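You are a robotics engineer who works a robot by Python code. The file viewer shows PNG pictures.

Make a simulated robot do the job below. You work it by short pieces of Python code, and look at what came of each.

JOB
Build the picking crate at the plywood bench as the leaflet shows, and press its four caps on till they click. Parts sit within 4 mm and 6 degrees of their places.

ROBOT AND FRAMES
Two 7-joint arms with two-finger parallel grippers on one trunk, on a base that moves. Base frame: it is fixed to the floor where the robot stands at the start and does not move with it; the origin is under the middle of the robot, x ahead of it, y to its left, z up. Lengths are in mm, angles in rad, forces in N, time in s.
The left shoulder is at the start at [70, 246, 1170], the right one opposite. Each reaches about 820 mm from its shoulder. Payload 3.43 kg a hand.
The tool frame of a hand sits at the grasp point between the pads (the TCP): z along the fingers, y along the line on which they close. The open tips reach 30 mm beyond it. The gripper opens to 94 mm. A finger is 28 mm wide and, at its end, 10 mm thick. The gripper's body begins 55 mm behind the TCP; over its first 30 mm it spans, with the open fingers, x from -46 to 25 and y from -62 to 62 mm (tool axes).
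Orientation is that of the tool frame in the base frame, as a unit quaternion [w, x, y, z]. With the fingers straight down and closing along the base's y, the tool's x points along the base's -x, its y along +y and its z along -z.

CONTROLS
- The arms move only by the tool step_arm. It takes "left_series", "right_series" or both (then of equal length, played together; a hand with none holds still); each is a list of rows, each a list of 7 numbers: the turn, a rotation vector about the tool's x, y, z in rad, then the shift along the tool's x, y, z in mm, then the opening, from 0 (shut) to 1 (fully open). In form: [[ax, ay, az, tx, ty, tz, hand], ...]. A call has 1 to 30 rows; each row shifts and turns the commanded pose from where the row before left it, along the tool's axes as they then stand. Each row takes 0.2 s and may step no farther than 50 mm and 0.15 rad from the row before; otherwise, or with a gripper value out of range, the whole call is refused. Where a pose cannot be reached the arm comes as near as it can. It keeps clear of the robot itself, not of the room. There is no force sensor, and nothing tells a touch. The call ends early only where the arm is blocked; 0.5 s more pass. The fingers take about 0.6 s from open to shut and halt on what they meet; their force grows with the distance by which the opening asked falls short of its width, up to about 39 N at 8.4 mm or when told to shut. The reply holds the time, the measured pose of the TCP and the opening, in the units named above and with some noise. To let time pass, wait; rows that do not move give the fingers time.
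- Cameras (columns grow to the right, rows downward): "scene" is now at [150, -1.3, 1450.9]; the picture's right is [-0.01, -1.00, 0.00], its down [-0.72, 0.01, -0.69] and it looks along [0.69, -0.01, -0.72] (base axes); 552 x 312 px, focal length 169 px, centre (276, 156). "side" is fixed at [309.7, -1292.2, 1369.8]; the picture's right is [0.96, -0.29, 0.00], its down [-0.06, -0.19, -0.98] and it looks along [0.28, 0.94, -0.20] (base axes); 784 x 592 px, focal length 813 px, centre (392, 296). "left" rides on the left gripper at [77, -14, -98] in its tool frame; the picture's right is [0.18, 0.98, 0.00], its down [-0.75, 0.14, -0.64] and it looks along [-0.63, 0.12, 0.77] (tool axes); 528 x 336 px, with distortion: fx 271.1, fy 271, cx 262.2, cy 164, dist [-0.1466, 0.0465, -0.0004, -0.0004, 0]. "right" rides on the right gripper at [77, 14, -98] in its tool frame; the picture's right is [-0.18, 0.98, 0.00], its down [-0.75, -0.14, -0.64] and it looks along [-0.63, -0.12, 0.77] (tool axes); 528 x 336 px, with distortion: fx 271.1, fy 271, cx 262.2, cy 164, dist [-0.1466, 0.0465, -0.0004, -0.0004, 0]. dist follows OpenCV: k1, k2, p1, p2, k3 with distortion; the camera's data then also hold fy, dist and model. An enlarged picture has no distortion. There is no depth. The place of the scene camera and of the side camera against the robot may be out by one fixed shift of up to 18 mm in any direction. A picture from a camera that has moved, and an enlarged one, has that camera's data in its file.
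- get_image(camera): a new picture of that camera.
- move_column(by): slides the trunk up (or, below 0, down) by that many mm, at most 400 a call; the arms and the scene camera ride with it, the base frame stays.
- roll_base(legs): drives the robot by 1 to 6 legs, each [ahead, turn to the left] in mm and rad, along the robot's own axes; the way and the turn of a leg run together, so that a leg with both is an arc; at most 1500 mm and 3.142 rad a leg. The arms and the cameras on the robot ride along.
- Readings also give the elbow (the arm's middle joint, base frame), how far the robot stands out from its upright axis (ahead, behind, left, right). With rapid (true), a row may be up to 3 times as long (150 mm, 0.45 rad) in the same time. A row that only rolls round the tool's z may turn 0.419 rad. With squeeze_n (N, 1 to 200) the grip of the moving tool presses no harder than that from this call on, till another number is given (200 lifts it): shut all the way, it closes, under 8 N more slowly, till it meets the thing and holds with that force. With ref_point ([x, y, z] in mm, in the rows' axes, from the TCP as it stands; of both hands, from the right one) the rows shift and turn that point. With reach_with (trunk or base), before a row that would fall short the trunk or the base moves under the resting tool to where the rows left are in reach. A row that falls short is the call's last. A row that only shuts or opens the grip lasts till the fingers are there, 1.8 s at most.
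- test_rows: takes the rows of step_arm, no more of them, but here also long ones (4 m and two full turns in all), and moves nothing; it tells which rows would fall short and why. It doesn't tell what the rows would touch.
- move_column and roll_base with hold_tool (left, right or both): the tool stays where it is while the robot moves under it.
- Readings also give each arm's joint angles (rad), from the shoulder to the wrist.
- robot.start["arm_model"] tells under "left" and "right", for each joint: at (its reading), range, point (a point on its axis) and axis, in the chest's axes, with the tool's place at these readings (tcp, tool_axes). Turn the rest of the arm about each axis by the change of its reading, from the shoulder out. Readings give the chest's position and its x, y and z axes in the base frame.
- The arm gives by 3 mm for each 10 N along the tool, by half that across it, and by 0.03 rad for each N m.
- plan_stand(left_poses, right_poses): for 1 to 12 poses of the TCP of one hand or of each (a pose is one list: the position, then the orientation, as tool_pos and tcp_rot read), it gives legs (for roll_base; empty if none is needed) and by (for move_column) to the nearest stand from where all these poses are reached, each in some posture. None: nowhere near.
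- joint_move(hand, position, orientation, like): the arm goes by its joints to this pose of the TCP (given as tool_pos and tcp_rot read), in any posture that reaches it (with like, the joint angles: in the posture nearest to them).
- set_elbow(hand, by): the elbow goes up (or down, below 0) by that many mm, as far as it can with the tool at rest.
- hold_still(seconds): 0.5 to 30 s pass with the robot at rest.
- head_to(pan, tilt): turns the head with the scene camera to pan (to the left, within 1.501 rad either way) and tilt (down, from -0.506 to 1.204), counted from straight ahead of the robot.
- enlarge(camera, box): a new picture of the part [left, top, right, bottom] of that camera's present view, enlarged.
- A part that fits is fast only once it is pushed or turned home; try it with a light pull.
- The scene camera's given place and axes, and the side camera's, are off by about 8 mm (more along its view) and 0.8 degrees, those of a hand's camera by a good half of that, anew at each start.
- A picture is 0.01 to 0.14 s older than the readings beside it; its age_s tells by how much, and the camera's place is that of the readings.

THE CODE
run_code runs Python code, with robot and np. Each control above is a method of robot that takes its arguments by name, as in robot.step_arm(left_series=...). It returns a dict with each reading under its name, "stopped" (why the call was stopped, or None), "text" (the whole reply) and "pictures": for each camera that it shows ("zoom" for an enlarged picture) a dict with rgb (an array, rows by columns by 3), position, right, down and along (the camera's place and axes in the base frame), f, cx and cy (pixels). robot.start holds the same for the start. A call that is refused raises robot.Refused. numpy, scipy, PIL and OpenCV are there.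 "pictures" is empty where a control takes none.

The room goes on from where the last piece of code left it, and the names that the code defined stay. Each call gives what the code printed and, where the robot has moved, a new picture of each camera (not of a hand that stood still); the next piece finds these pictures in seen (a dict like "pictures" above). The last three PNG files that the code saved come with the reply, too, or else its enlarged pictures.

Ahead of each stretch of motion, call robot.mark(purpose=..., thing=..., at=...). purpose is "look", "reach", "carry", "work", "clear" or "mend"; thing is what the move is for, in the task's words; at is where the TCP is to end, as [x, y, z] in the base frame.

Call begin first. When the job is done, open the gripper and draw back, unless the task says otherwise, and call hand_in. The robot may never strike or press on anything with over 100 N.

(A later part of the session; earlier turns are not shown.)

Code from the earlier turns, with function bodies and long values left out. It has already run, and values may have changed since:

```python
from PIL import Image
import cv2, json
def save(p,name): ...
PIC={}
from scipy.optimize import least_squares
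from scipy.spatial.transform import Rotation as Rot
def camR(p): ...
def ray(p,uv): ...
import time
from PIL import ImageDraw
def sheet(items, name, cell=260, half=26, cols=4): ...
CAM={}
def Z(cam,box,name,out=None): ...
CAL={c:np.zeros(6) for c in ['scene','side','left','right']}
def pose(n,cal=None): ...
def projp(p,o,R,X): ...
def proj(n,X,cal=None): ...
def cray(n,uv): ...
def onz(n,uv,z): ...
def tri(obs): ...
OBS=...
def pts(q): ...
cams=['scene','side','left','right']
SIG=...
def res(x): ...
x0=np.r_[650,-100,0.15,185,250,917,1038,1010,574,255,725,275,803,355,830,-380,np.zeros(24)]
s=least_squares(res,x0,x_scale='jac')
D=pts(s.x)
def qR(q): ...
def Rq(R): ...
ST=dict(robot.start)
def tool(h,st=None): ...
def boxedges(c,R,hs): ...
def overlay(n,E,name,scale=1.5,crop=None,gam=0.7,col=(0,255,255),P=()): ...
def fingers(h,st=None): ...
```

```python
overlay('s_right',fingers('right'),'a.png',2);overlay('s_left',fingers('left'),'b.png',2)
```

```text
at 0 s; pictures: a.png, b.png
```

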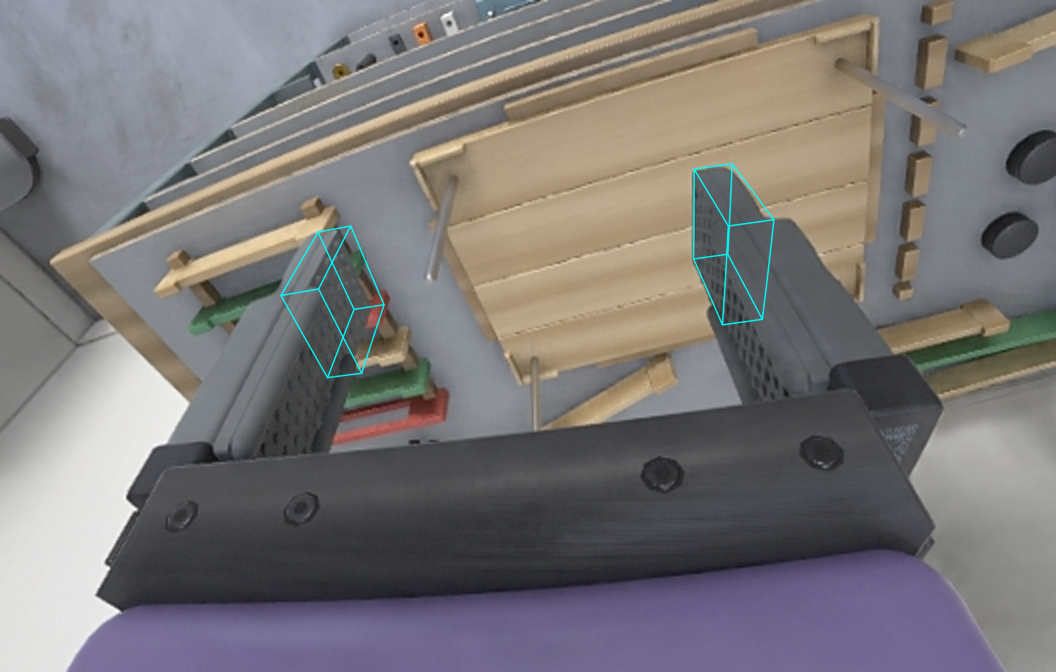

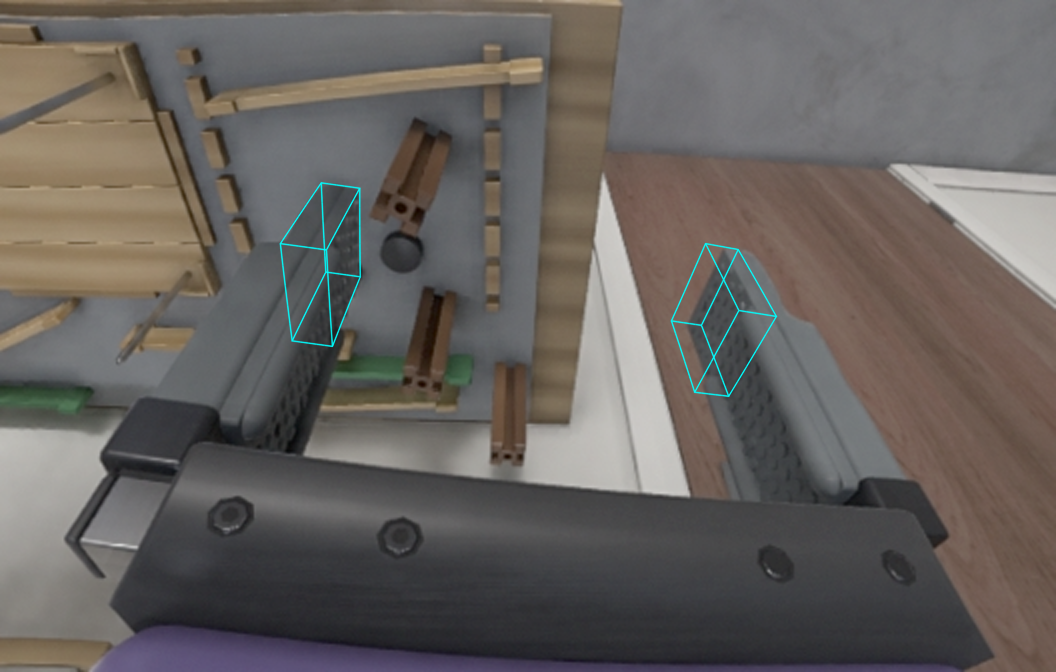

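```python
def big(n,name,scale=2,gam=0.7,step=50):
    im=overlay(n,[],None,scale,gam=gam); I=Image.fromarray(im); d=ImageDraw.Draw(I)
    h,w=PIC[n]['rgb'].shape[:2]
    for u in range(0,w,step):
        d.line([(u*scale,0),(u*scale,8)],fill=(255,255,0)); d.text((u*scale+2,8),str(u),fill=(255,255,0))
    for v in range(0,h,step):
        d.line([(0,v*scale),(8,v*scale)],fill=(255,255,0)); d.text((10,v*scale-4),str(v),fill=(255,255,0))
    I.save(name)
Z('scene',[330,122,422,174],'sD');Z('scene',[175,148,267,200],'sE');Z('side',[375,450,506,549],'sd7');Z('side',[470,430,601,529],'sd8')
big('sD','a.png');big('sE','b.png');big('sd7','c.png',1.5)
```

```text
at 0 s; pictures: a.png, b.png, c.png
```

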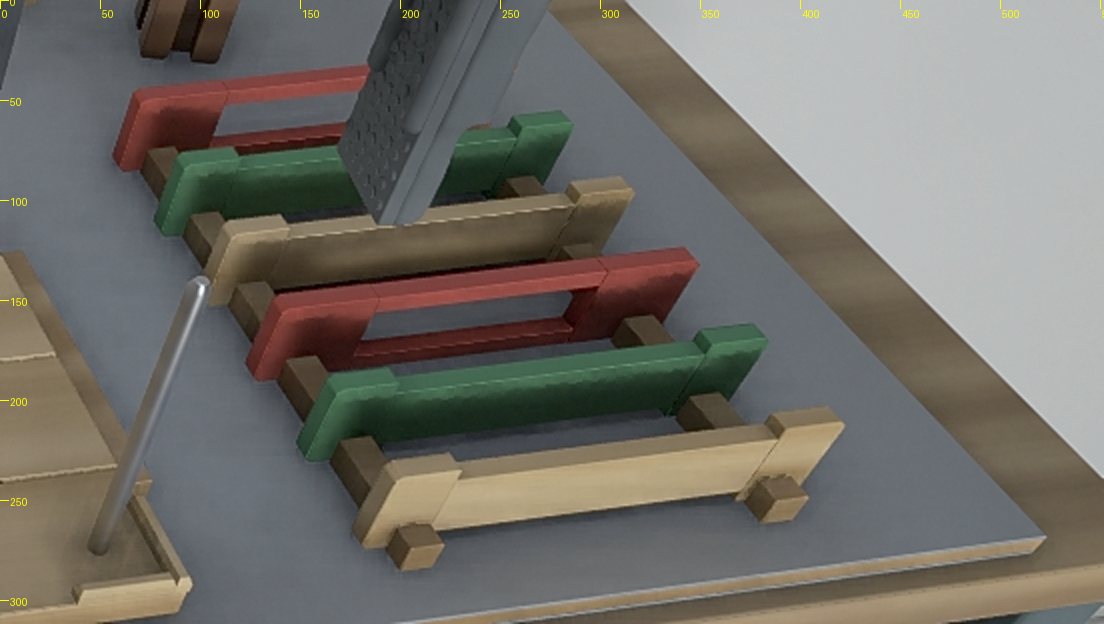

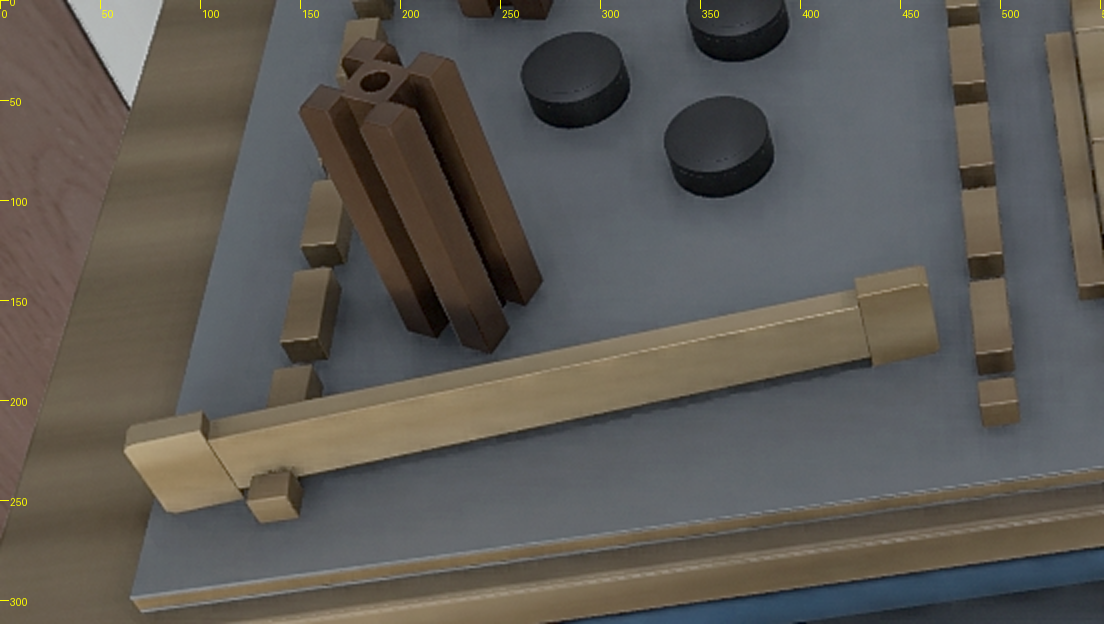

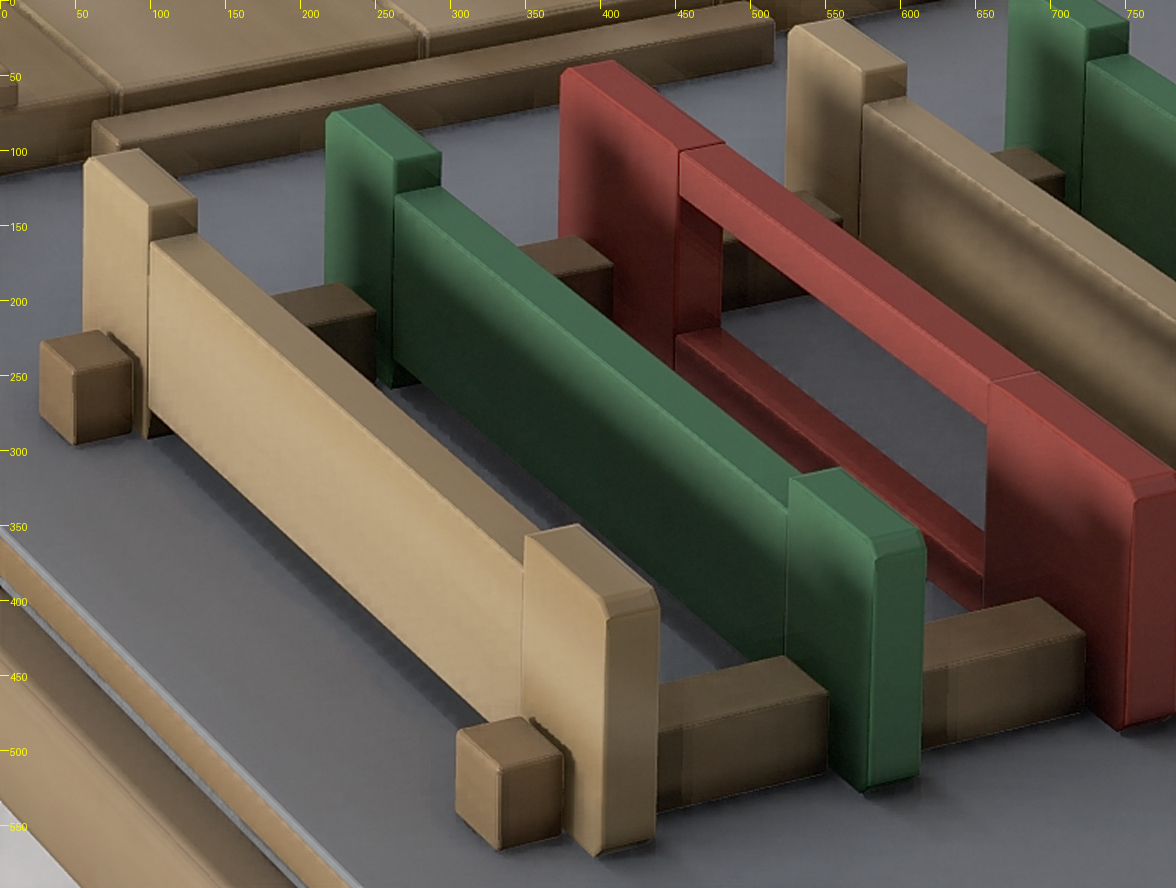

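```python
a=tri([('sd7',(100,138)),('sD',(230.5,235))]);b=tri([('sd7',(349.3,356.7)),('sD',(389.5,215.5))]);c=tri([('sd7',(131.3,131.3)),('sD',(225,227))])
print(a,b,c,np.linalg.norm(a[0]-b[0]))
def onvert(n,uv,xy):
    o,d=cray(n,uv); t=((np.array(xy[:2])-o[:2])@d[:2])/(d[:2]@d[:2]); return o+t*d
for uv in [(100.7,163.3),(98.7,270.7),(97.3,292)]: print(onvert('sd7',uv,a[0]))
ZT=onvert('sd7',(97.3,292),a[0])[2]
for nm,n,L in [('mat','sD',[(522,268)]),('mat','sE',[(65,298)]),('postb','sE',[(246,176),(263,152),(216,168)]),('mat back','sC',[(160,110),(450,75)])]:
    print(nm,[onz(n,uv,ZT) for uv in L])
zt=a[0][2]
for nm,n,L in [('L1','sE',[(63,222),(463,138)]),('L2','sC',[(364,154)]),('L2r','sA',[(244,100)]),('G1r','sC',[(517,116)]),('L3r','sC',[(528,72)]),('L3l','sC',[(240,113)]),('L4','sA',[(315,117),(537,26)]),('G2l','sA',[(339,19)]),('G2r','sd3',[(670,367)]),('G2l','sd3',[(98,77)]),('G1l','sd2',[(291,264)]),('G1r','sd2',[(580,418)]),('L3l','sd2',[(397,263)]),('L2l','sd2',[(353,344)]),('G1l','l2',[(316,178)]),('L3l','l2',[(295,220)])]:
    print(nm,[onz(n,uv,zt) for uv in L])
for n,uv in [('sE',(287.5,35)),('sE',(359,68)),('sC',(369,241)),('sA',(166,66))]: print('cap',onz(n,uv,ZT+14))
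```

```text
(array([ 604.47, -347.21,  924.13]), array([0.28, 0.28])) (array([ 621.23, -459.45,  922.95]), array([0.15, 0.15])) (array([ 611.78, -346.29,  924.23]), array([0.04, 0.04])) 113.48647659415512
[ 604.47 -347.21  918.  ]
[ 604.21 -347.13  892.74]
[ 603.95 -347.05  887.69]
mat [array([ 603.79, -557.81,  887.69])]
mat [array([473.2 , 341.15, 887.69])]
postb [array([561.79, 253.84, 887.69]), array([581.51, 247.15, 887.69]), array([568.61, 275.43, 887.69])]
mat back [array([897.77, 411.54, 887.69]), array([944.8 , 158.81, 887.69])]
L1 [array([502.77, 338.41, 924.13]), array([562.52, 106.66, 924.13])]
L2 [array([787.03, 205.48, 924.13])]
L2r [array([819.85, -31.  , 924.13])]
G1r [array([833.15,  88.07, 924.13])]
L3r [array([894.76,  82.18, 924.13])]
L3l [array([842.49, 316.64, 924.13])]
L4 [array([796.82, -85.96, 924.13]), array([ 918.4 , -289.55,  924.13])]
G2l [array([ 933.73, -119.42,  924.13])]
G2r [array([ 966.18, -360.2 ,  924.13])]
G2l [array([ 935.59, -125.19,  924.13])]
G1l [array([801.4 , 325.11, 924.13])]
G1r [array([836.23,  89.96, 924.13])]
L3l [array([842.74, 315.09, 924.13])]
L2l [array([788.91, 204.52, 924.13])]
G1l [array([795.77, 326.73, 924.13])]
L3l [array([839.79, 317.05, 924.13])]
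cap [677.36 247.7  901.69]
cap [644.01 190.17 901.69]
cap [711.9  193.84 901.69]
cap [898.96  33.23 901.69]
at 0 s; pictures: none, as the robot has not moved
```

```python
lib=r'''
import numpy as np, cv2
from scipy.spatial.transform import Rotation as Rot
from scipy.ndimage import map_coordinates, gaussian_filter
def Rz(a): c,s=np.cos(a),np.sin(a); return np.array([[c,-s,0],[s,c,0],[0,0,1.]])
def shape(kind,G):
    """local edges (N,2,3) and occluder boxes [(centre,half)], origin at the bottom centre"""
    E=[];B=[]
    if kind in('long','short','handle'):
        L=G['Ll'] if kind=='long' else G['Ls']; T=G['T'];H=G['He'];ch=2.5
        Le=G['Lh'] if kind=='handle' else G['Le']; xi=L/2-Le
        for s in(-1,1):
            B.append(([s*(L/2-Le/2),0,H/2],[Le/2,T/2,H/2]))
            for t in(-1,1):
                y=t*T/2
                E.append([[s*L/2,y,ch],[s*L/2,y,H-ch]])
                for z in(0,H): E.append([[s*xi,y,z],[s*(L/2-ch),y,z]])
            if kind!='handle':
                for z in(0,H): E.append([[s*xi,-T/2,z],[s*xi,T/2,z]])
        if kind=='handle':
            b=G['bar']
            for z0,z1 in((0,b),(H-b,H)):
                B.append(([0,0,(z0+z1)/2],[xi,T/2,b/2]))
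                for t in(-1,1):
                    for z in(z0,z1): E.append([[-xi,t*T/2,z],[xi,t*T/2,z]])
            for s in(-1,1):
                for t in(-1,1): E.append([[s*xi,t*T/2,b],[s*xi,t*T/2,H-b]])
        else:
            hb=G['Hb'];B.append(([0,0,H/2],[xi,T/2,hb/2]))
            for t in(-1,1):
                for z in(H/2-hb/2,H/2+hb/2): E.append([[-xi,t*T/2,z],[xi,t*T/2,z]])
                for s in(-1,1):
                    E.append([[s*xi,t*T/2,0],[s*xi,t*T/2,H/2-hb/2]]);E.append([[s*xi,t*T/2,H],[s*xi,t*T/2,H/2+hb/2]])
    if kind=='post':
        w=G['W']/2;g=G['g']/2;H=G['Hp'];ch=2.5;c=G['core']/2
        B.append(([0,0,H/2],[c,c,H/2]))
        for s in(-1,1):
            for t in(-1,1):
                B.append(([s*(w+g)/2,t*(w+g)/2,H/2],[(w-g)/2,(w-g)/2,H/2]))
                for x,y in((w,w),(w,g),(g,w)): E.append([[s*x,t*y,ch],[s*x,t*y,H-ch]])
        r=G['hole']/2;A=np.linspace(0,2*np.pi,9)
        for a,b in zip(A[:-1],A[1:]):
            k=r/np.cos(np.pi/8)**.5
            E.append([[k*np.cos(a),k*np.sin(a),H],[k*np.cos(b),k*np.sin(b),H]])
    return np.array(E,float),B
def hidden(o,X,boxes,eps=0.6):
    """boxes: (centre,R,half)"""
    d=X-o;Ln=np.linalg.norm(d,axis=1);d=d/Ln[:,None];hid=np.zeros(len(X),bool)
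    for c,R,h in boxes:
        h=np.maximum(np.array(h)-0.25,0.05);ol=(o-c)@R;dl=d@R;dl=np.where(np.abs(dl)<1e-9,1e-9,dl)
        t1=(-h-ol)/dl;t2=(h-ol)/dl;tn=np.minimum(t1,t2).max(1);tf=np.maximum(t1,t2).min(1)
        hid|=(tn<tf)&(tn<Ln-eps)&(tf>0)
    return hid
def search(img,uv,nrm,rng,tang=2):
    """strongest colour step along the normal; gives offset and strength"""
    ts=np.arange(-rng-1,rng+1.01,0.5);tg=np.stack([-nrm[:,1],nrm[:,0]],1)
    prof=0
    for k in(-tang,0,tang):
        P=uv[:,None,:]+ts[None,:,None]*nrm[:,None,:]+k*tg[:,None,:]-0.5
        prof=prof+np.stack([map_coordinates(img[...,c],[P[...,1],P[...,0]],order=1,mode='nearest') for c in range(3)],-1)/3
    g=np.linalg.norm(prof[:,2:]-prof[:,:-2],axis=2);t=ts[1:-1]
    gw=g*np.exp(-0.5*(t/(rng*0.9))**2)
    i=np.clip(gw.argmax(1),1,len(t)-2);j=np.arange(len(uv))
    a,b,c=g[j,i-1],g[j,i],g[j,i+1];den=a-2*b+c
    sub=np.where(den<-1e-6,0.5*(a-c)/np.where(den<-1e-6,den,-1),0)
    ok=(b>=a)&(b>=c)
    return t[i]+0.5*np.clip(sub,-1,1),b*ok
'''
open('lib.py','w').write(lib);exec(lib)
G=dict(Ll=240,Ls=160,T=8,He=36.5,Hb=25.3,Le=23,Lh=38,bar=7,W=31,g=11,Hp=110,core=15,hole=9,zt=887.7,zb=900.1,zr=1020.3,a=177.5,b=258.2,rd=7.,cr=16.,chh=13.)
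BY=s.x[2]
OBJ={}
def slat(nm,kind,p,q):
    p=np.array(p);q=np.array(q);d=p-q;OBJ[nm]=dict(kind=kind,p=np.r_[(p+q)/2,np.arctan2(d[1],d[0])])
slat('L1','long',(502.8,338.4),(562.5,106.7));slat('L2','long',(787,205.5),(819.9,-31));slat('G1','long',(799,326),(835,89))
slat('L3','long',(842,316.6),(894.8,80));slat('L4','long',(796.8,-86),(918.4,-289.6));slat('G2','long',(934,-122),(966,-360))
ub=np.array([np.cos(BY),np.sin(BY)]);vb=np.array([-ub[1],ub[0]])
for i,(nm,k) in enumerate([('S1','short'),('g1','short'),('h1','handle'),('S2','short'),('g2','short'),('h2','handle')]):
    OBJ[nm]=dict(kind=k,p=np.r_[np.array([616.6,-402.8])+ub*i*36,BY+np.pi/2])
for nm,yw in [('P1',-19),('P2',5),('P3',15),('P4',-10)]: OBJ[nm]=dict(kind='post',p=np.r_[D[nm][:2],np.radians(yw)])
def oframe(o,G):
    if 'T' in o: return o['T']
    return np.r_[o['p'][:2],o.get('z',G['zt'])],Rz(o['p'][2])
def world(o,G):
    E,B=shape(o['kind'],G);t,R=oframe(o,G); return E@R.T+t,[(R@np.array(c)+t,R,h) for c,h in B]
def handboxes(h,st):
    p,R=tool(h,st); w=st[h+'_gripper_width'];B=[]
    for sg in(-1,1):
        B.append((p+R@np.array([0,sg*(w/2+5),15]),R,[16,7,17]));B.append((p+R@np.array([0,sg*(w/2+8),-30]),R,[17,10,32]))
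    B.append((p+R@np.array([-10,0,-130]),R,[38,66,76]));B.append((p+R@np.array([85,14 if h=='right' else -14,-110]),R,[24,24,24]))
    return B
PST={n:ST for n in PIC}
def Z(cam,box,name,out=None,sv=True):
    r=robot.enlarge(camera=cam,box=[int(b) for b in box]); z=r['pictures']['zoom']; PIC[name]=z; CAM[name]=cam; PST[name]=ST
    if sv: save(z,(out or name)+'.png')
    return z
def visedges(n,objs=None,step=3.):
    objs=objs or OBJ;o,R=pose(n);W={k:world(v,G) for k,v in objs.items()}
    BX=sum([w[1] for w in W.values()],[])+handboxes('left',PST[n])+handboxes('right',PST[n]);out=[]
    for k,(E,_) in W.items():
        for a,b in E:
            m=max(2,int(np.linalg.norm(a-b)/step)+1);X=np.linspace(a,b,m+1);mid=(X[1:]+X[:-1])/2
            h=hidden(o,mid,BX)
            out+=[(X[i],X[i+1]) for i in range(m) if not h[i]]
    return out
def show(n,name,scale=2,objs=None,extra=[],**k): return overlay(n,visedges(n,objs)+list(extra),name,scale,**k)
show('sD','a.png');show('sC','b.png');show('sE','c.png')
```

```text
at 0 s; pictures: a.png, b.png, c.png
```

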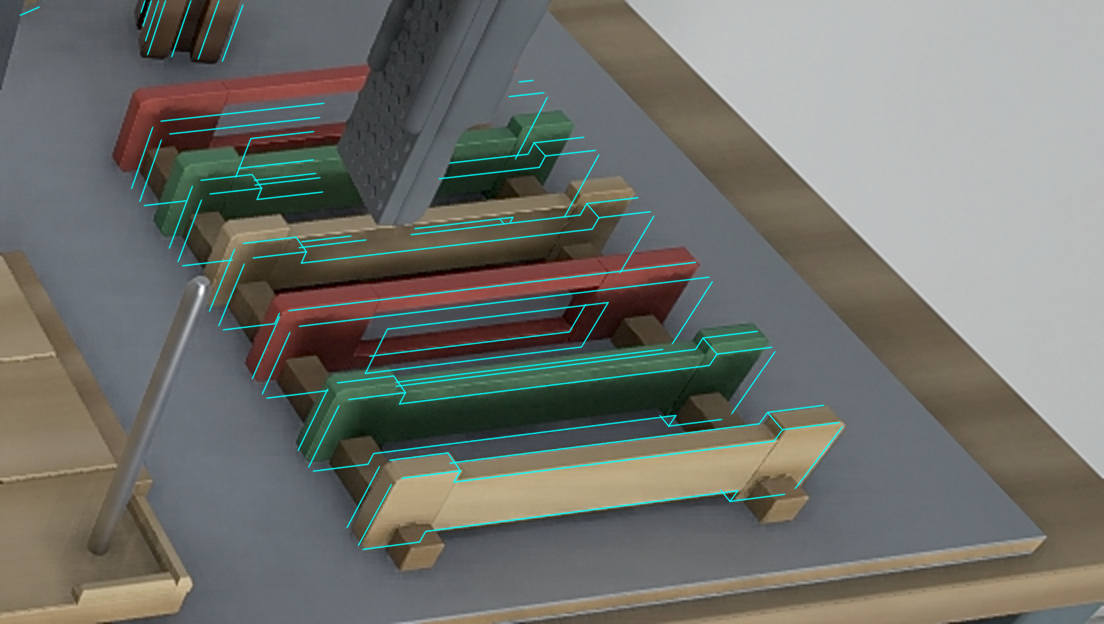

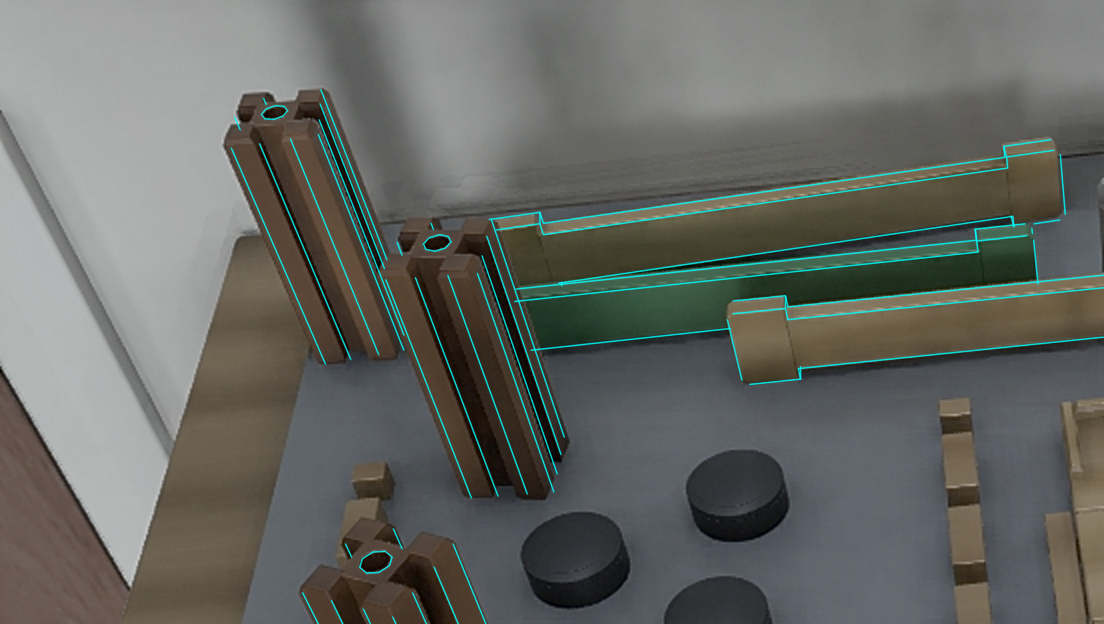

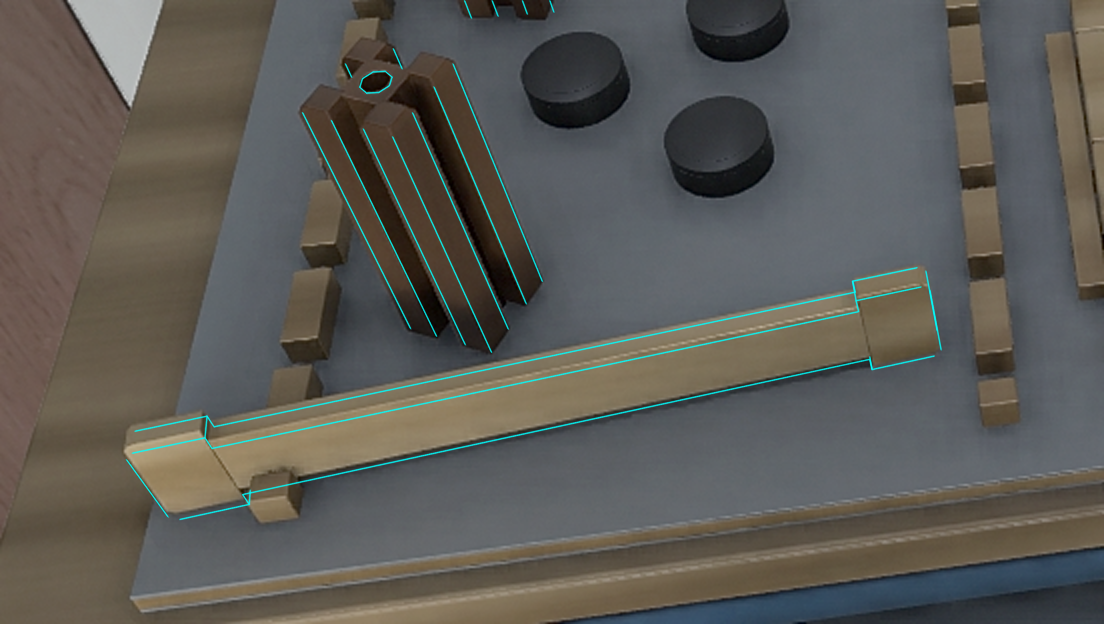

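```python
lib2=r'''
import copy
CORN=dict(FL=(-1,1),FR=(-1,-1),BL=(1,1),BR=(1,-1))
def rodxy(k,G=None,objs=None):
    G=G or globals()['G'];p=(objs or OBJ)['base']['p'];i,j=CORN[k]
    return p[:2]+Rz(p[2])[:2,:2]@np.array([i*G['a']/2,j*G['b']/2])
def shape2(kind,G,ol):
    """ol: camera place in the part's own frame"""
    if kind=='base':
        E=[];B=[];zb=G['zb']-G['zt'];zr=G['zr']-G['zt']
        for i,j in CORN.values():
            c=np.array([i*G['a']/2,j*G['b']/2]);d=c-ol[:2];n=np.array([-d[1],d[0]])/np.linalg.norm(d)*G['rd']/2
            for s in(-1,1): E.append([[*(c+s*n),zb+6],[*(c+s*n),zr-6]])
            B.append(([*c,(zb+zr)/2],[2.4,2.4,(zr-zb)/2]))
        hx=G['a']/2+G['rim'];hy=G['b']/2+G['rim']
        B.append(([0,0,zb/2],[hx,hy,zb/2]))
        return np.array(E,float),B
    if kind=='cap':
        r=G['cr'];h=G['chh'];a0=np.arctan2(ol[1],ol[0]);E=[]
        P=lambda a,z:[r*np.cos(a0+a),r*np.sin(a0+a),z]
        A=np.linspace(-1.4,1.4,13)
        for a,b in zip(A[:-1],A[1:]): E.append([P(a,0),P(b,0)]);E.append([P(a+np.pi,h),P(b+np.pi,h)])
        for s in(-1,1): E.append([P(s*np.pi/2,1),P(s*np.pi/2,h-1)])
        return np.array(E,float),[([0,0,h/2],[r*.68,r*.68,h/2])]
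    return shape(kind,G)
def oframe(o,G):
    if 'T' in o:
        t,R=o['T'];q=o['p'];return t+R@q[:3],R@Rot.from_rotvec(q[3:]).as_matrix()
    return np.r_[o['p'][:2],G['zt']+o.get('dz',0)],Rz(o['p'][2])
def world(o,G,cam=np.zeros(3)):
    t,R=oframe(o,G);E,B=shape2(o['kind'],G,(cam-t)@R); return E@R.T+t,[(R@np.array(c)+t,R,h) for c,h in B]
DP={}   # small pose corrections per (camera,time)
def pkey(n): return (CAM[n],PST[n]['t'])
def pose(n,cal=None,dp=None):
    p=PIC[n]; c=(cal or CAL)[CAM[n]]+(DP if dp is None else dp).get(pkey(n),0)
    if '_R' not in p: p['_R']=camR(p)
    R=p['_R']
    return np.array(p['position'],float)+R@c[:3], R@Rot.from_rotvec(c[3:]*1e-3).as_matrix()
def allboxes(n,objs,o):
    W={k:world(v,G,o) for k,v in objs.items()}
    return W,sum([w[1] for w in W.values()],[])+handboxes('left',PST[n])+handboxes('right',PST[n])
def visedges(n,objs=None,step=3.):
    objs=objs or OBJ;o,R=pose(n);W,BX=allboxes(n,objs,o);out=[]
    for k,(E,_) in W.items():
        for a,b in E:
            m=max(1,int(np.linalg.norm(a-b)/step)+1);X=np.linspace(a,b,m+1);mid=(X[1:]+X[:-1])/2
            h=hidden(o,mid,BX)
            out+=[(X[i],X[i+1]) for i in range(m) if not h[i]]
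    return out
def samples(n,objs,names,rng,spacing=7,thr=2.0):
    p=PIC[n];o,R=pose(n);W,BX=allboxes(n,objs,o);Hh,Ww=p['rgb'].shape[:2];out=[]
    if '_img' not in p: p['_img']=gaussian_filter(255*(p['rgb']/255.)**0.6,(0.7,0.7,0)).astype(np.float32)
    for k in names:
        if k not in W: continue
        E=W[k][0];Y=(E.reshape(-1,3)-o)@R
        good=((Y[:,2]>20)&(np.abs(Y[:,:2]/Y[:,2:])<2.2).all(1)).reshape(-1,2).all(1)
        U=projp(p,o,R,E.reshape(-1,3)).reshape(-1,2,2);ln=np.linalg.norm(U[:,1]-U[:,0],axis=1)
        I=[];F=[]
        for i in np.where(good&(ln>1.5))[0]:
            m=int(np.clip(ln[i]/spacing,1,30));I+=[i]*m;F+=list((np.arange(m)+.5)/m)
        if not I: continue
        I=np.array(I);F=np.array(F)[:,None];X=E[I,0]*(1-F)+E[I,1]*F
        uv=projp(p,o,R,X);tg=projp(p,o,R,X+0.01*(E[I,1]-E[I,0]))-uv;tg/=np.linalg.norm(tg,axis=1)[:,None]
        nr=np.stack([-tg[:,1],tg[:,0]],1)
        ok=(uv[:,0]>4)&(uv[:,0]<Ww-4)&(uv[:,1]>4)&(uv[:,1]<Hh-4)
        if ok.any(): ok[ok]=~hidden(o,X[ok],BX)
        if not ok.any(): continue
        I,F,uv,nr=I[ok],F[ok],uv[ok],nr[ok]
        t,st=search(p['_img'],uv,nr,rng);ok=st>thr
        if ok.any(): out.append((n,k,I[ok],F[ok],(uv+t[:,None]*nr)[ok],nr[ok],np.clip(st[ok]/10,0.3,1)))
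    return out
def fit(views,names,free,gfree=(),cfree=(),dfree=(),rngs=(4,3,2),points=None,dsig=None,prior=None,verbose=True,spacing=7,cprior=None):
    """views: list of (picture, objs). free: list of part dicts whose 'p' is fitted"""
    global G
    dsig=np.array([.4,.4,.4,1.5,1.5,1.5]) if dsig is None else np.array(dsig)
    P0=[o['p'].copy() for o in free];C0={c:CAL[c].copy() for c in cfree}
    def pack(): return np.concatenate([o['p'] for o in free]+[[G[g] for g in gfree]]+[CAL[c] for c in cfree]+[DP.get(k,np.zeros(6)) for k in dfree])
    def unpack(x):
        i=0
        for o in free: m=len(o['p']);o['p']=x[i:i+m].copy();i+=m
        for g in gfree: G[g]=x[i];i+=1
        for c in cfree: CAL[c]=x[i:i+6].copy();i+=6
        for k in dfree: DP[k]=x[i:i+6].copy();i+=6
    for rng in rngs:
        S=[]
        for n,objs in views: S+=[(objs,)+q for q in samples(n,objs,names,rng,spacing)]
        def rs(x):
            unpack(x);r=[];pc={};wc={}
            for objs,n,k,I,F,uv,nr,w in S:
                if n not in pc: pc[n]=pose(n)
                o,R=pc[n];ob=objs[k];key=(id(ob),pkey(n) if ob['kind'] in('base','cap') else 0)
                if key not in wc:
                    t,Ro=oframe(ob,G);wc[key]=shape2(ob['kind'],G,(o-t)@Ro)[0]@Ro.T+t
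                E=wc[key];e=((projp(PIC[n],o,R,E[I,0]*(1-F)+E[I,1]*F)-uv)*nr).sum(1)
                r.append(w*np.sign(e)*np.sqrt(np.log1p((e/0.8)**2)))
            ne=sum(len(a) for a in r)
            if points: r.append(points())
            for o,p0 in zip(free,P0):
                sg=o.get('sig',np.array([5,5,.1]) if len(p0)==3 else np.array([5,5,5,.05,.05,.05]));r.append(2*(o['p']-o.get('p0',p0))/sg)
            for c in cfree: r.append(2*(CAL[c]/SIG[c] if cprior is None else (CAL[c]-C0[c])/cprior))
            for k in dfree: r.append(3*DP[k]/dsig)
            rs.ne=ne;return np.concatenate(r)
        sol=least_squares(rs,pack(),x_scale='jac',max_nfev=12);unpack(sol.x)
        if verbose: print('rng',rng,'n',rs.ne,'rms',np.sqrt(np.mean(sol.fun[:rs.ne]**2)).round(3))
    return sol
'''
open('lib2.py','w').write(lib2);exec(lib2)
G['rim']=22.
OBJ['base']=dict(kind='base',p=s.x[:3].copy())
for i,nm in enumerate(['S1','g1','h1','S2','g2','h2']): OBJ[nm]['p'][:2]=np.array([616.6,-402.8])+ub*i*40
OBJ['L1']['p'][0]+=2
for i,xy in enumerate([(677.4,247.7),(644,190.2),(711.9,193.8),(899,33.2)]): OBJ['C%d'%(i+1)]=dict(kind='cap',p=np.r_[xy,0.])
Z('side',[530,385,661,484],'sd9',sv=False);Z('side',[400,330,531,429],'sd10',sv=False);Z('scene',[290,98,382,150],'sH',sv=False)
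Z('left',[165,45,285,121],'lB',sv=False);Z('left',[165,135,285,240],'lC',sv=False);Z('right',[60,80,240,225],'rC',sv=False);Z('right',[420,130,528,215],'rD',sv=False);Z('right',[240,160,360,225],'rE',sv=False)
def rodpoints():
    r=[]
    for k,L in OBS.items():
        if k[0]=='P': continue
        X=np.r_[rodxy(k[:2]),G['zr'] if k[2]=='t' else G['zb']]
        for n,uv in L: r+=list((proj(n,X)[0]-uv)/0.8)
    return np.array(r)
V0=['sA','sB','sC','sD','sE','sH','sd1','sd2','sd4','sd5','sd6','sd7','sd8','sd9','lA','lB','lC','rA','rB','rC','rD','rE']
t0=time.time()
sol=fit([(n,OBJ) for n in V0],list(OBJ),list(OBJ.values()),rngs=(6,4),points=rodpoints)
print(time.time()-t0)
for k,o in OBJ.items(): print(k,o['p'][:2],np.degrees(o['p'][2]).round(1))
```

```text
rng 6 n 7079 rms 0.979
rng 4 n 7228 rms 0.842
35.42500281333923
L1 [534.29 223.34] 104.1
L2 [804.27  86.86] 98.4
G1 [818.29 207.55] 98.3
L3 [869.52 199.38] 103.3
L4 [ 857.76 -188.83] 122.5
G2 [ 951.96 -241.6 ] 97.1
S1 [ 616.13 -403.76] 98.2
g1 [ 656.09 -397.98] 98.2
h1 [ 695.96 -392.26] 98.2
S2 [ 735.94 -386.38] 98.2
g2 [ 775.89 -380.55] 98.2
h2 [ 815.54 -374.78] 98.3
P1 [579.86 262.87] -18.6
P2 [733.53 284.57] -0.5
P3 [815.58 367.27] 8.5
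P4 [ 888.43 -343.64] -8.9
base [662.66 -90.92] 8.3
C1 [676.75 247.71] 0.0
C2 [645.17 188.93] 0.0
C3 [710.43 193.33] -0.0
C4 [898.16  32.96] 0.0
at 0 s; pictures: 049_zoom.png, 050_zoom.png, 051_zoom.png
```

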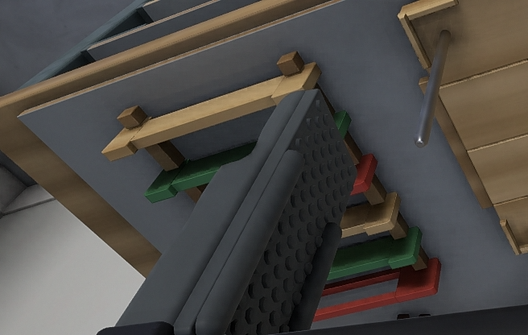

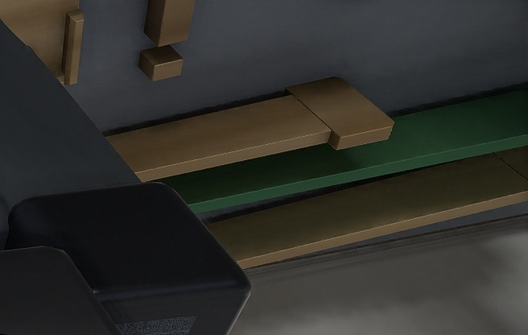

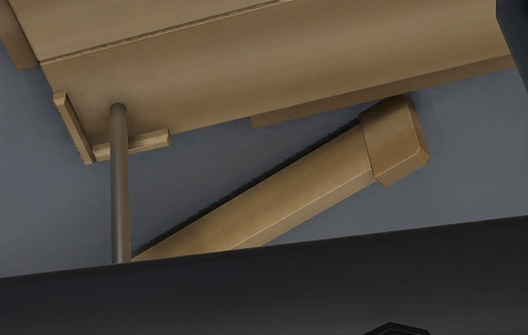

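```python
Z('left',[90,235,230,300],'lS1',sv=False);Z('left',[360,255,480,310],'lS2',sv=False);Z('right',[65,230,185,285],'rS1',sv=False);Z('right',[305,205,435,260],'rS2',sv=False)
Z('scene',[62,80,154,132],'sG2',sv=False)
def frompic(n0,uv,n1):
    o,d=ray(PIC[n0],uv);return projp(PIC[n1],o,camR(PIC[n1]),o+100*d)[0]
SC={'l':[('lS1',frompic('s_left',(115.5,257.5),'lS1')),('lS1',frompic('s_left',(200,268.5),'lS1')),('lS2',frompic('s_left',(388,281.5),'lS2')),('lS2',frompic('s_left',(449.5,283.5),'lS2'))],
'r':[('rS1',frompic('s_right',(90.5,257.5),'rS1')),('rS1',frompic('s_right',(150.5,254.5),'rS1')),('rS2',frompic('s_right',(331,237),'rS2')),('rS2',frompic('s_right',(411,226.5),'rS2'))],
'sl':[('sG',(249.5,62.5)),('sG',(194,63.5)),('sG',(59,65.5)),('sG',(5,66.5))],'sr':[('sF',(221.5,107.5)),('sF',(174,108))]}
sheet([(n,uv,k,45 if k in 'lr' else 15) for k,L in SC.items() for n,uv in L],'a.png')
big('sdF','b.png',1.5)
```

```text
at 0 s; pictures: a.png, b.png
```

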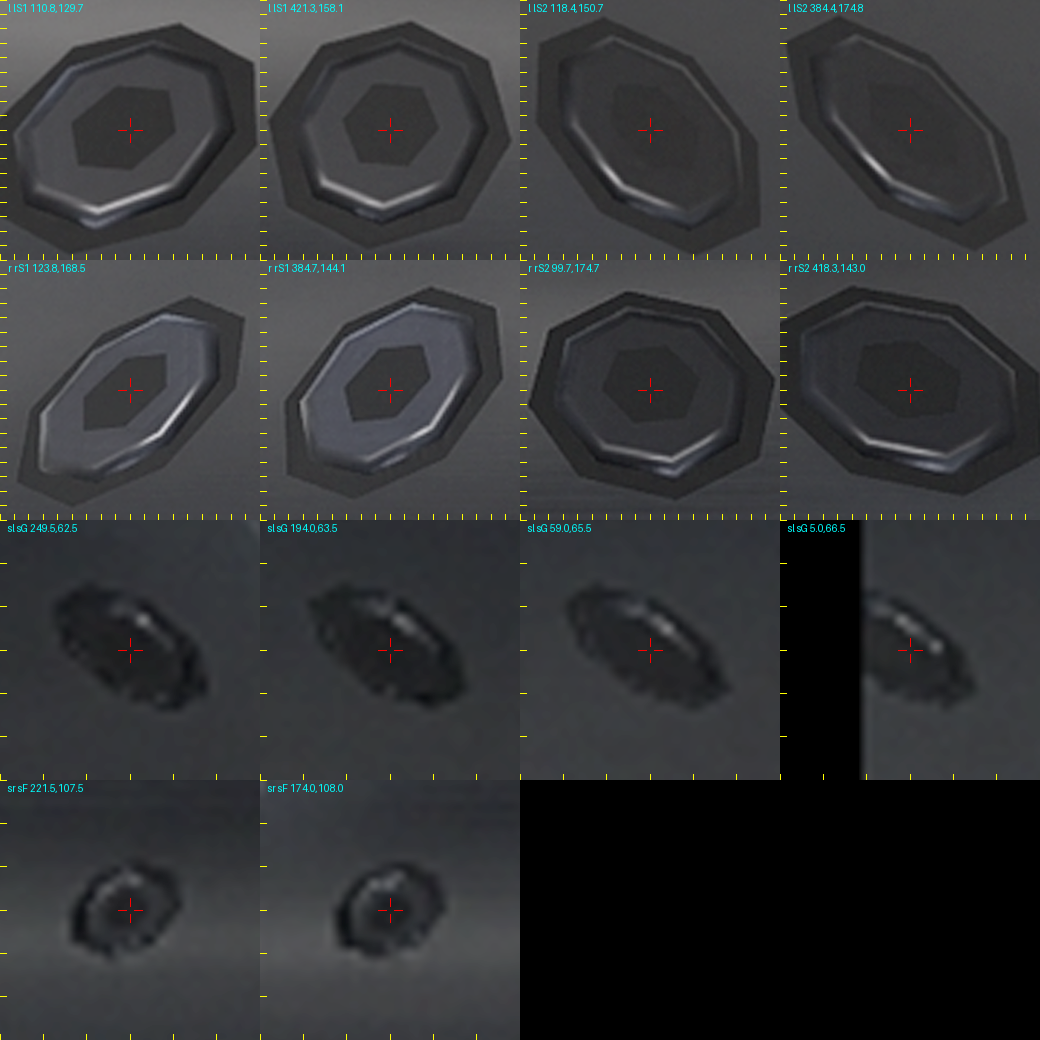

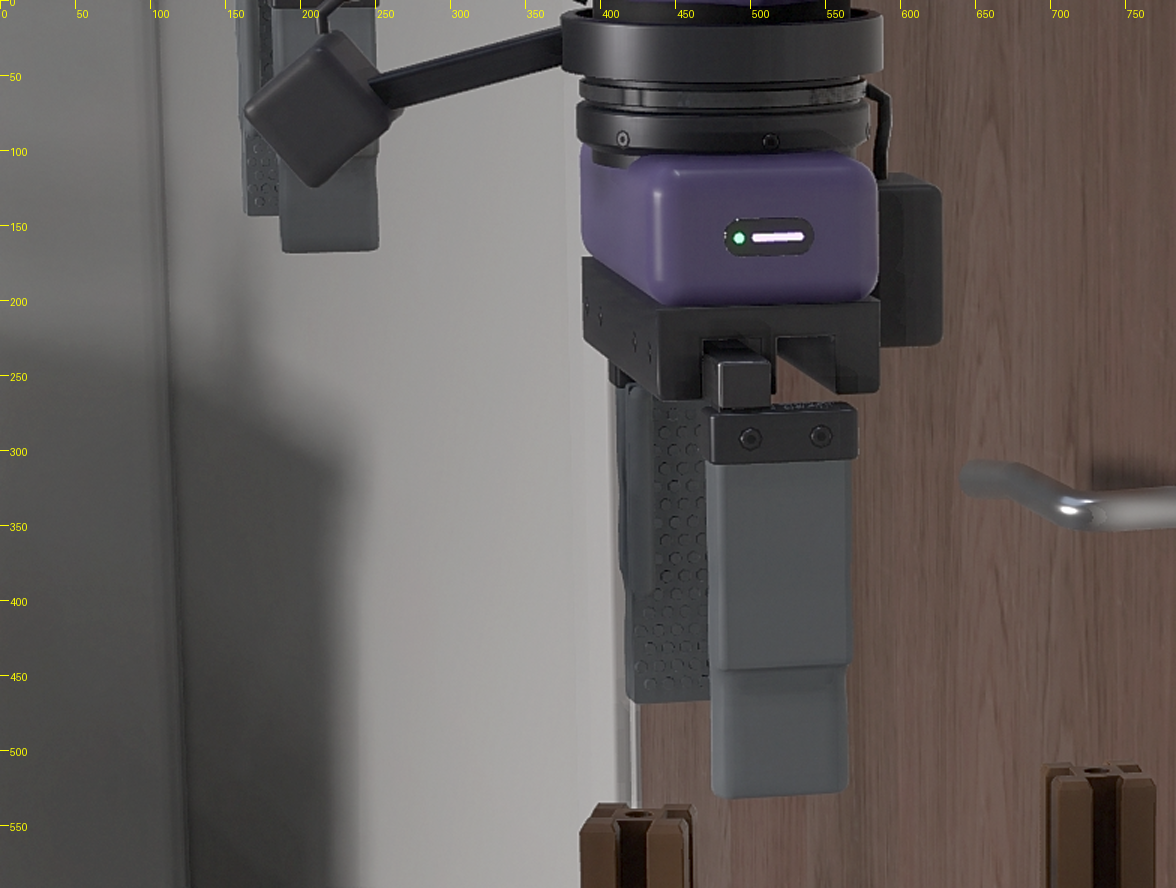

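```python
G.update(sx=25.,sy1=24.,sy2=43.,sz=-66.)
def screws(h,n):
    p,R=tool(h,PST[n]);return np.array([[G['sx'],y,G['sz']] for y in(-G['sy2'],-G['sy1'],G['sy1'],G['sy2'])])@R.T+p
adj={'l':[(-1.5,-0.5),(0.3,-1.5),(0.5,-0.5),(0.5,-1)],'r':[(-1,0.5),(-0.7,-1.7),(0,-0.3),(-0.3,-2.3)]}
SCO=[]
for k,h in (('l','left'),('r','right')):
    for i,(n,uv) in enumerate(SC[k]): SCO.append((h,n,i,np.array(uv)+adj[k][i],2.0))
for i,(n,uv) in enumerate(SC['sl']): SCO.append(('left',n,i,np.array(uv)+[0,-0.3],1.5))
SCO+=[('right','sF',2,np.array([221.,107.5]),1.5),('right','sF',3,np.array([174,108.]),1.5)]
for i,uv in enumerate([(649,352),(634,342),(600,316),(587,308)]): SCO.append(('right','sdF',i,np.array(uv)/1.5,1.5))
def toolpoints():
    r=[]
    for h,n,i,uv,sg in SCO: r+=list((proj(n,screws(h,n)[i])[0]-uv)/sg)
    for h,u,v in(('right',520,530),('left',219.7,167.7)):
        p,R=tool(h,PST['sdF']);r+=[(proj('sdF',p+R@[0,-52,15])[0,0]-u)/1.0,(proj('sdF',p+R@[0,-56,30])[0,1]-v)/1.0]
    return np.array(r)
def pts0(): return np.r_[rodpoints(),3*toolpoints()]
for o in OBJ.values(): o['sig']=np.array([15,15,.2])
gf=['Ll','Ls','T','He','Hb','Le','Lh','bar','W','g','Hp','hole','zt','zb','zr','a','b','rd','cr','chh','sx','sy1','sy2','sz']
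t0=time.time()
sol=fit([(n,OBJ) for n in V0],list(OBJ),list(OBJ.values()),gfree=gf,cfree=cams,rngs=(3,2.5),points=pts0,spacing=10)
print(time.time()-t0)
for k,o in OBJ.items(): print(k,o['p'][:2],np.degrees(o['p'][2]).round(1))
print({k:round(v,2) for k,v in G.items()});print(CAL);print(toolpoints());print(rodpoints())
show('sd3','a.png',1.5);show('lB','b.png');show('sd7','c.png',1.5)
```

```text
rng 3 n 5369 rms 0.538
rng 2.5 n 5809 rms 0.461
72.56275248527527
L1 [535.43 220.88] 104.1
L2 [803.55  86.32] 98.4
G1 [817.16 205.62] 98.3
L3 [868.08 197.95] 103.4
L4 [ 857.27 -186.62] 122.8
G2 [ 950.77 -238.27] 97.2
S1 [ 617.37 -399.48] 98.4
g1 [ 657.06 -393.66] 98.4
h1 [ 696.63 -387.9 ] 98.3
S2 [ 736.21 -382.24] 98.3
g2 [ 775.99 -376.29] 98.4
h2 [ 815.49 -370.69] 98.3
P1 [580.21 260.08] -18.4
P2 [733.33 282.13] -3.9
P3 [814.81 364.15] 5.0
P4 [ 887.8  -340.16] -10.7
base [663.08 -89.87] 8.3
C1 [679.31 247.07] 0.0
C2 [645.73 189.38] 0.0
C3 [711.9  193.41] -0.0
C4 [899.16  33.79] -0.0
{'Ll': np.float64(238.27), 'Ls': np.float64(158.17), 'T': np.float64(7.69), 'He': np.float64(36.29), 'Hb': np.float64(25.65), 'Le': np.float64(22.24), 'Lh': np.float64(36.1), 'bar': np.float64(6.92), 'W': np.float64(32.0), 'g': np.float64(9.34), 'Hp': np.float64(108.77), 'core': 15, 'hole': np.float64(8.26), 'zt': np.float64(888.23), 'zb': np.float64(900.7), 'zr': np.float64(1019.79), 'a': np.float64(176.17), 'b': np.float64(255.95), 'rd': np.float64(6.98), 'cr': np.float64(17.84), 'chh': np.float64(13.68), 'rim': 22.0, 'sx': np.float64(24.37), 'sy1': np.float64(21.57), 'sy2': np.float64(39.32), 'sz': np.float64(-63.74)}
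{'scene': array([-11.29,   9.88,  33.72,   2.24, -18.86,   2.05]), 'side': array([-2.59,  8.52,  6.26, -0.85,  9.84, -5.95]), 'left': array([-2.01, -3.5 ,  4.47, -2.78, -5.39,  5.75]), 'right': array([ 1.97,  0.37,  1.13, -2.66,  3.66, -1.68])}
[ 0.3  -0.3  -0.24 -0.17 -0.17  0.19  0.14  0.23  0.02  0.13 -0.04 -0.16 -0.02 -0.16  0.05  0.12 -0.03  0.4   0.    0.3   0.31  0.35 -0.53  0.25
  0.34 -0.61  0.3  -0.55  0.25  0.48  0.31 -0.08  0.17 -0.07 -0.02 -1.04 -0.61 -0.74  0.82  1.2 ]
[-1.32 -0.18  0.16 -2.88 -0.33  1.16 -2.06  1.54  0.2  -0.9   0.21 -0.96  0.28 -1.58  0.68 -1.95 -0.5   1.62 -0.23  0.29 -0.19  2.67 -0.53 -0.13
 -0.09 -0.44  0.23  0.35 -1.37  0.29 -1.01 -0.95 -1.2   2.56 -0.07  0.14  0.55 -0.19  1.09 -0.54  0.88  2.32  0.01  0.33  0.73 -1.23]
at 0 s; pictures: a.png, b.png, c.png
```

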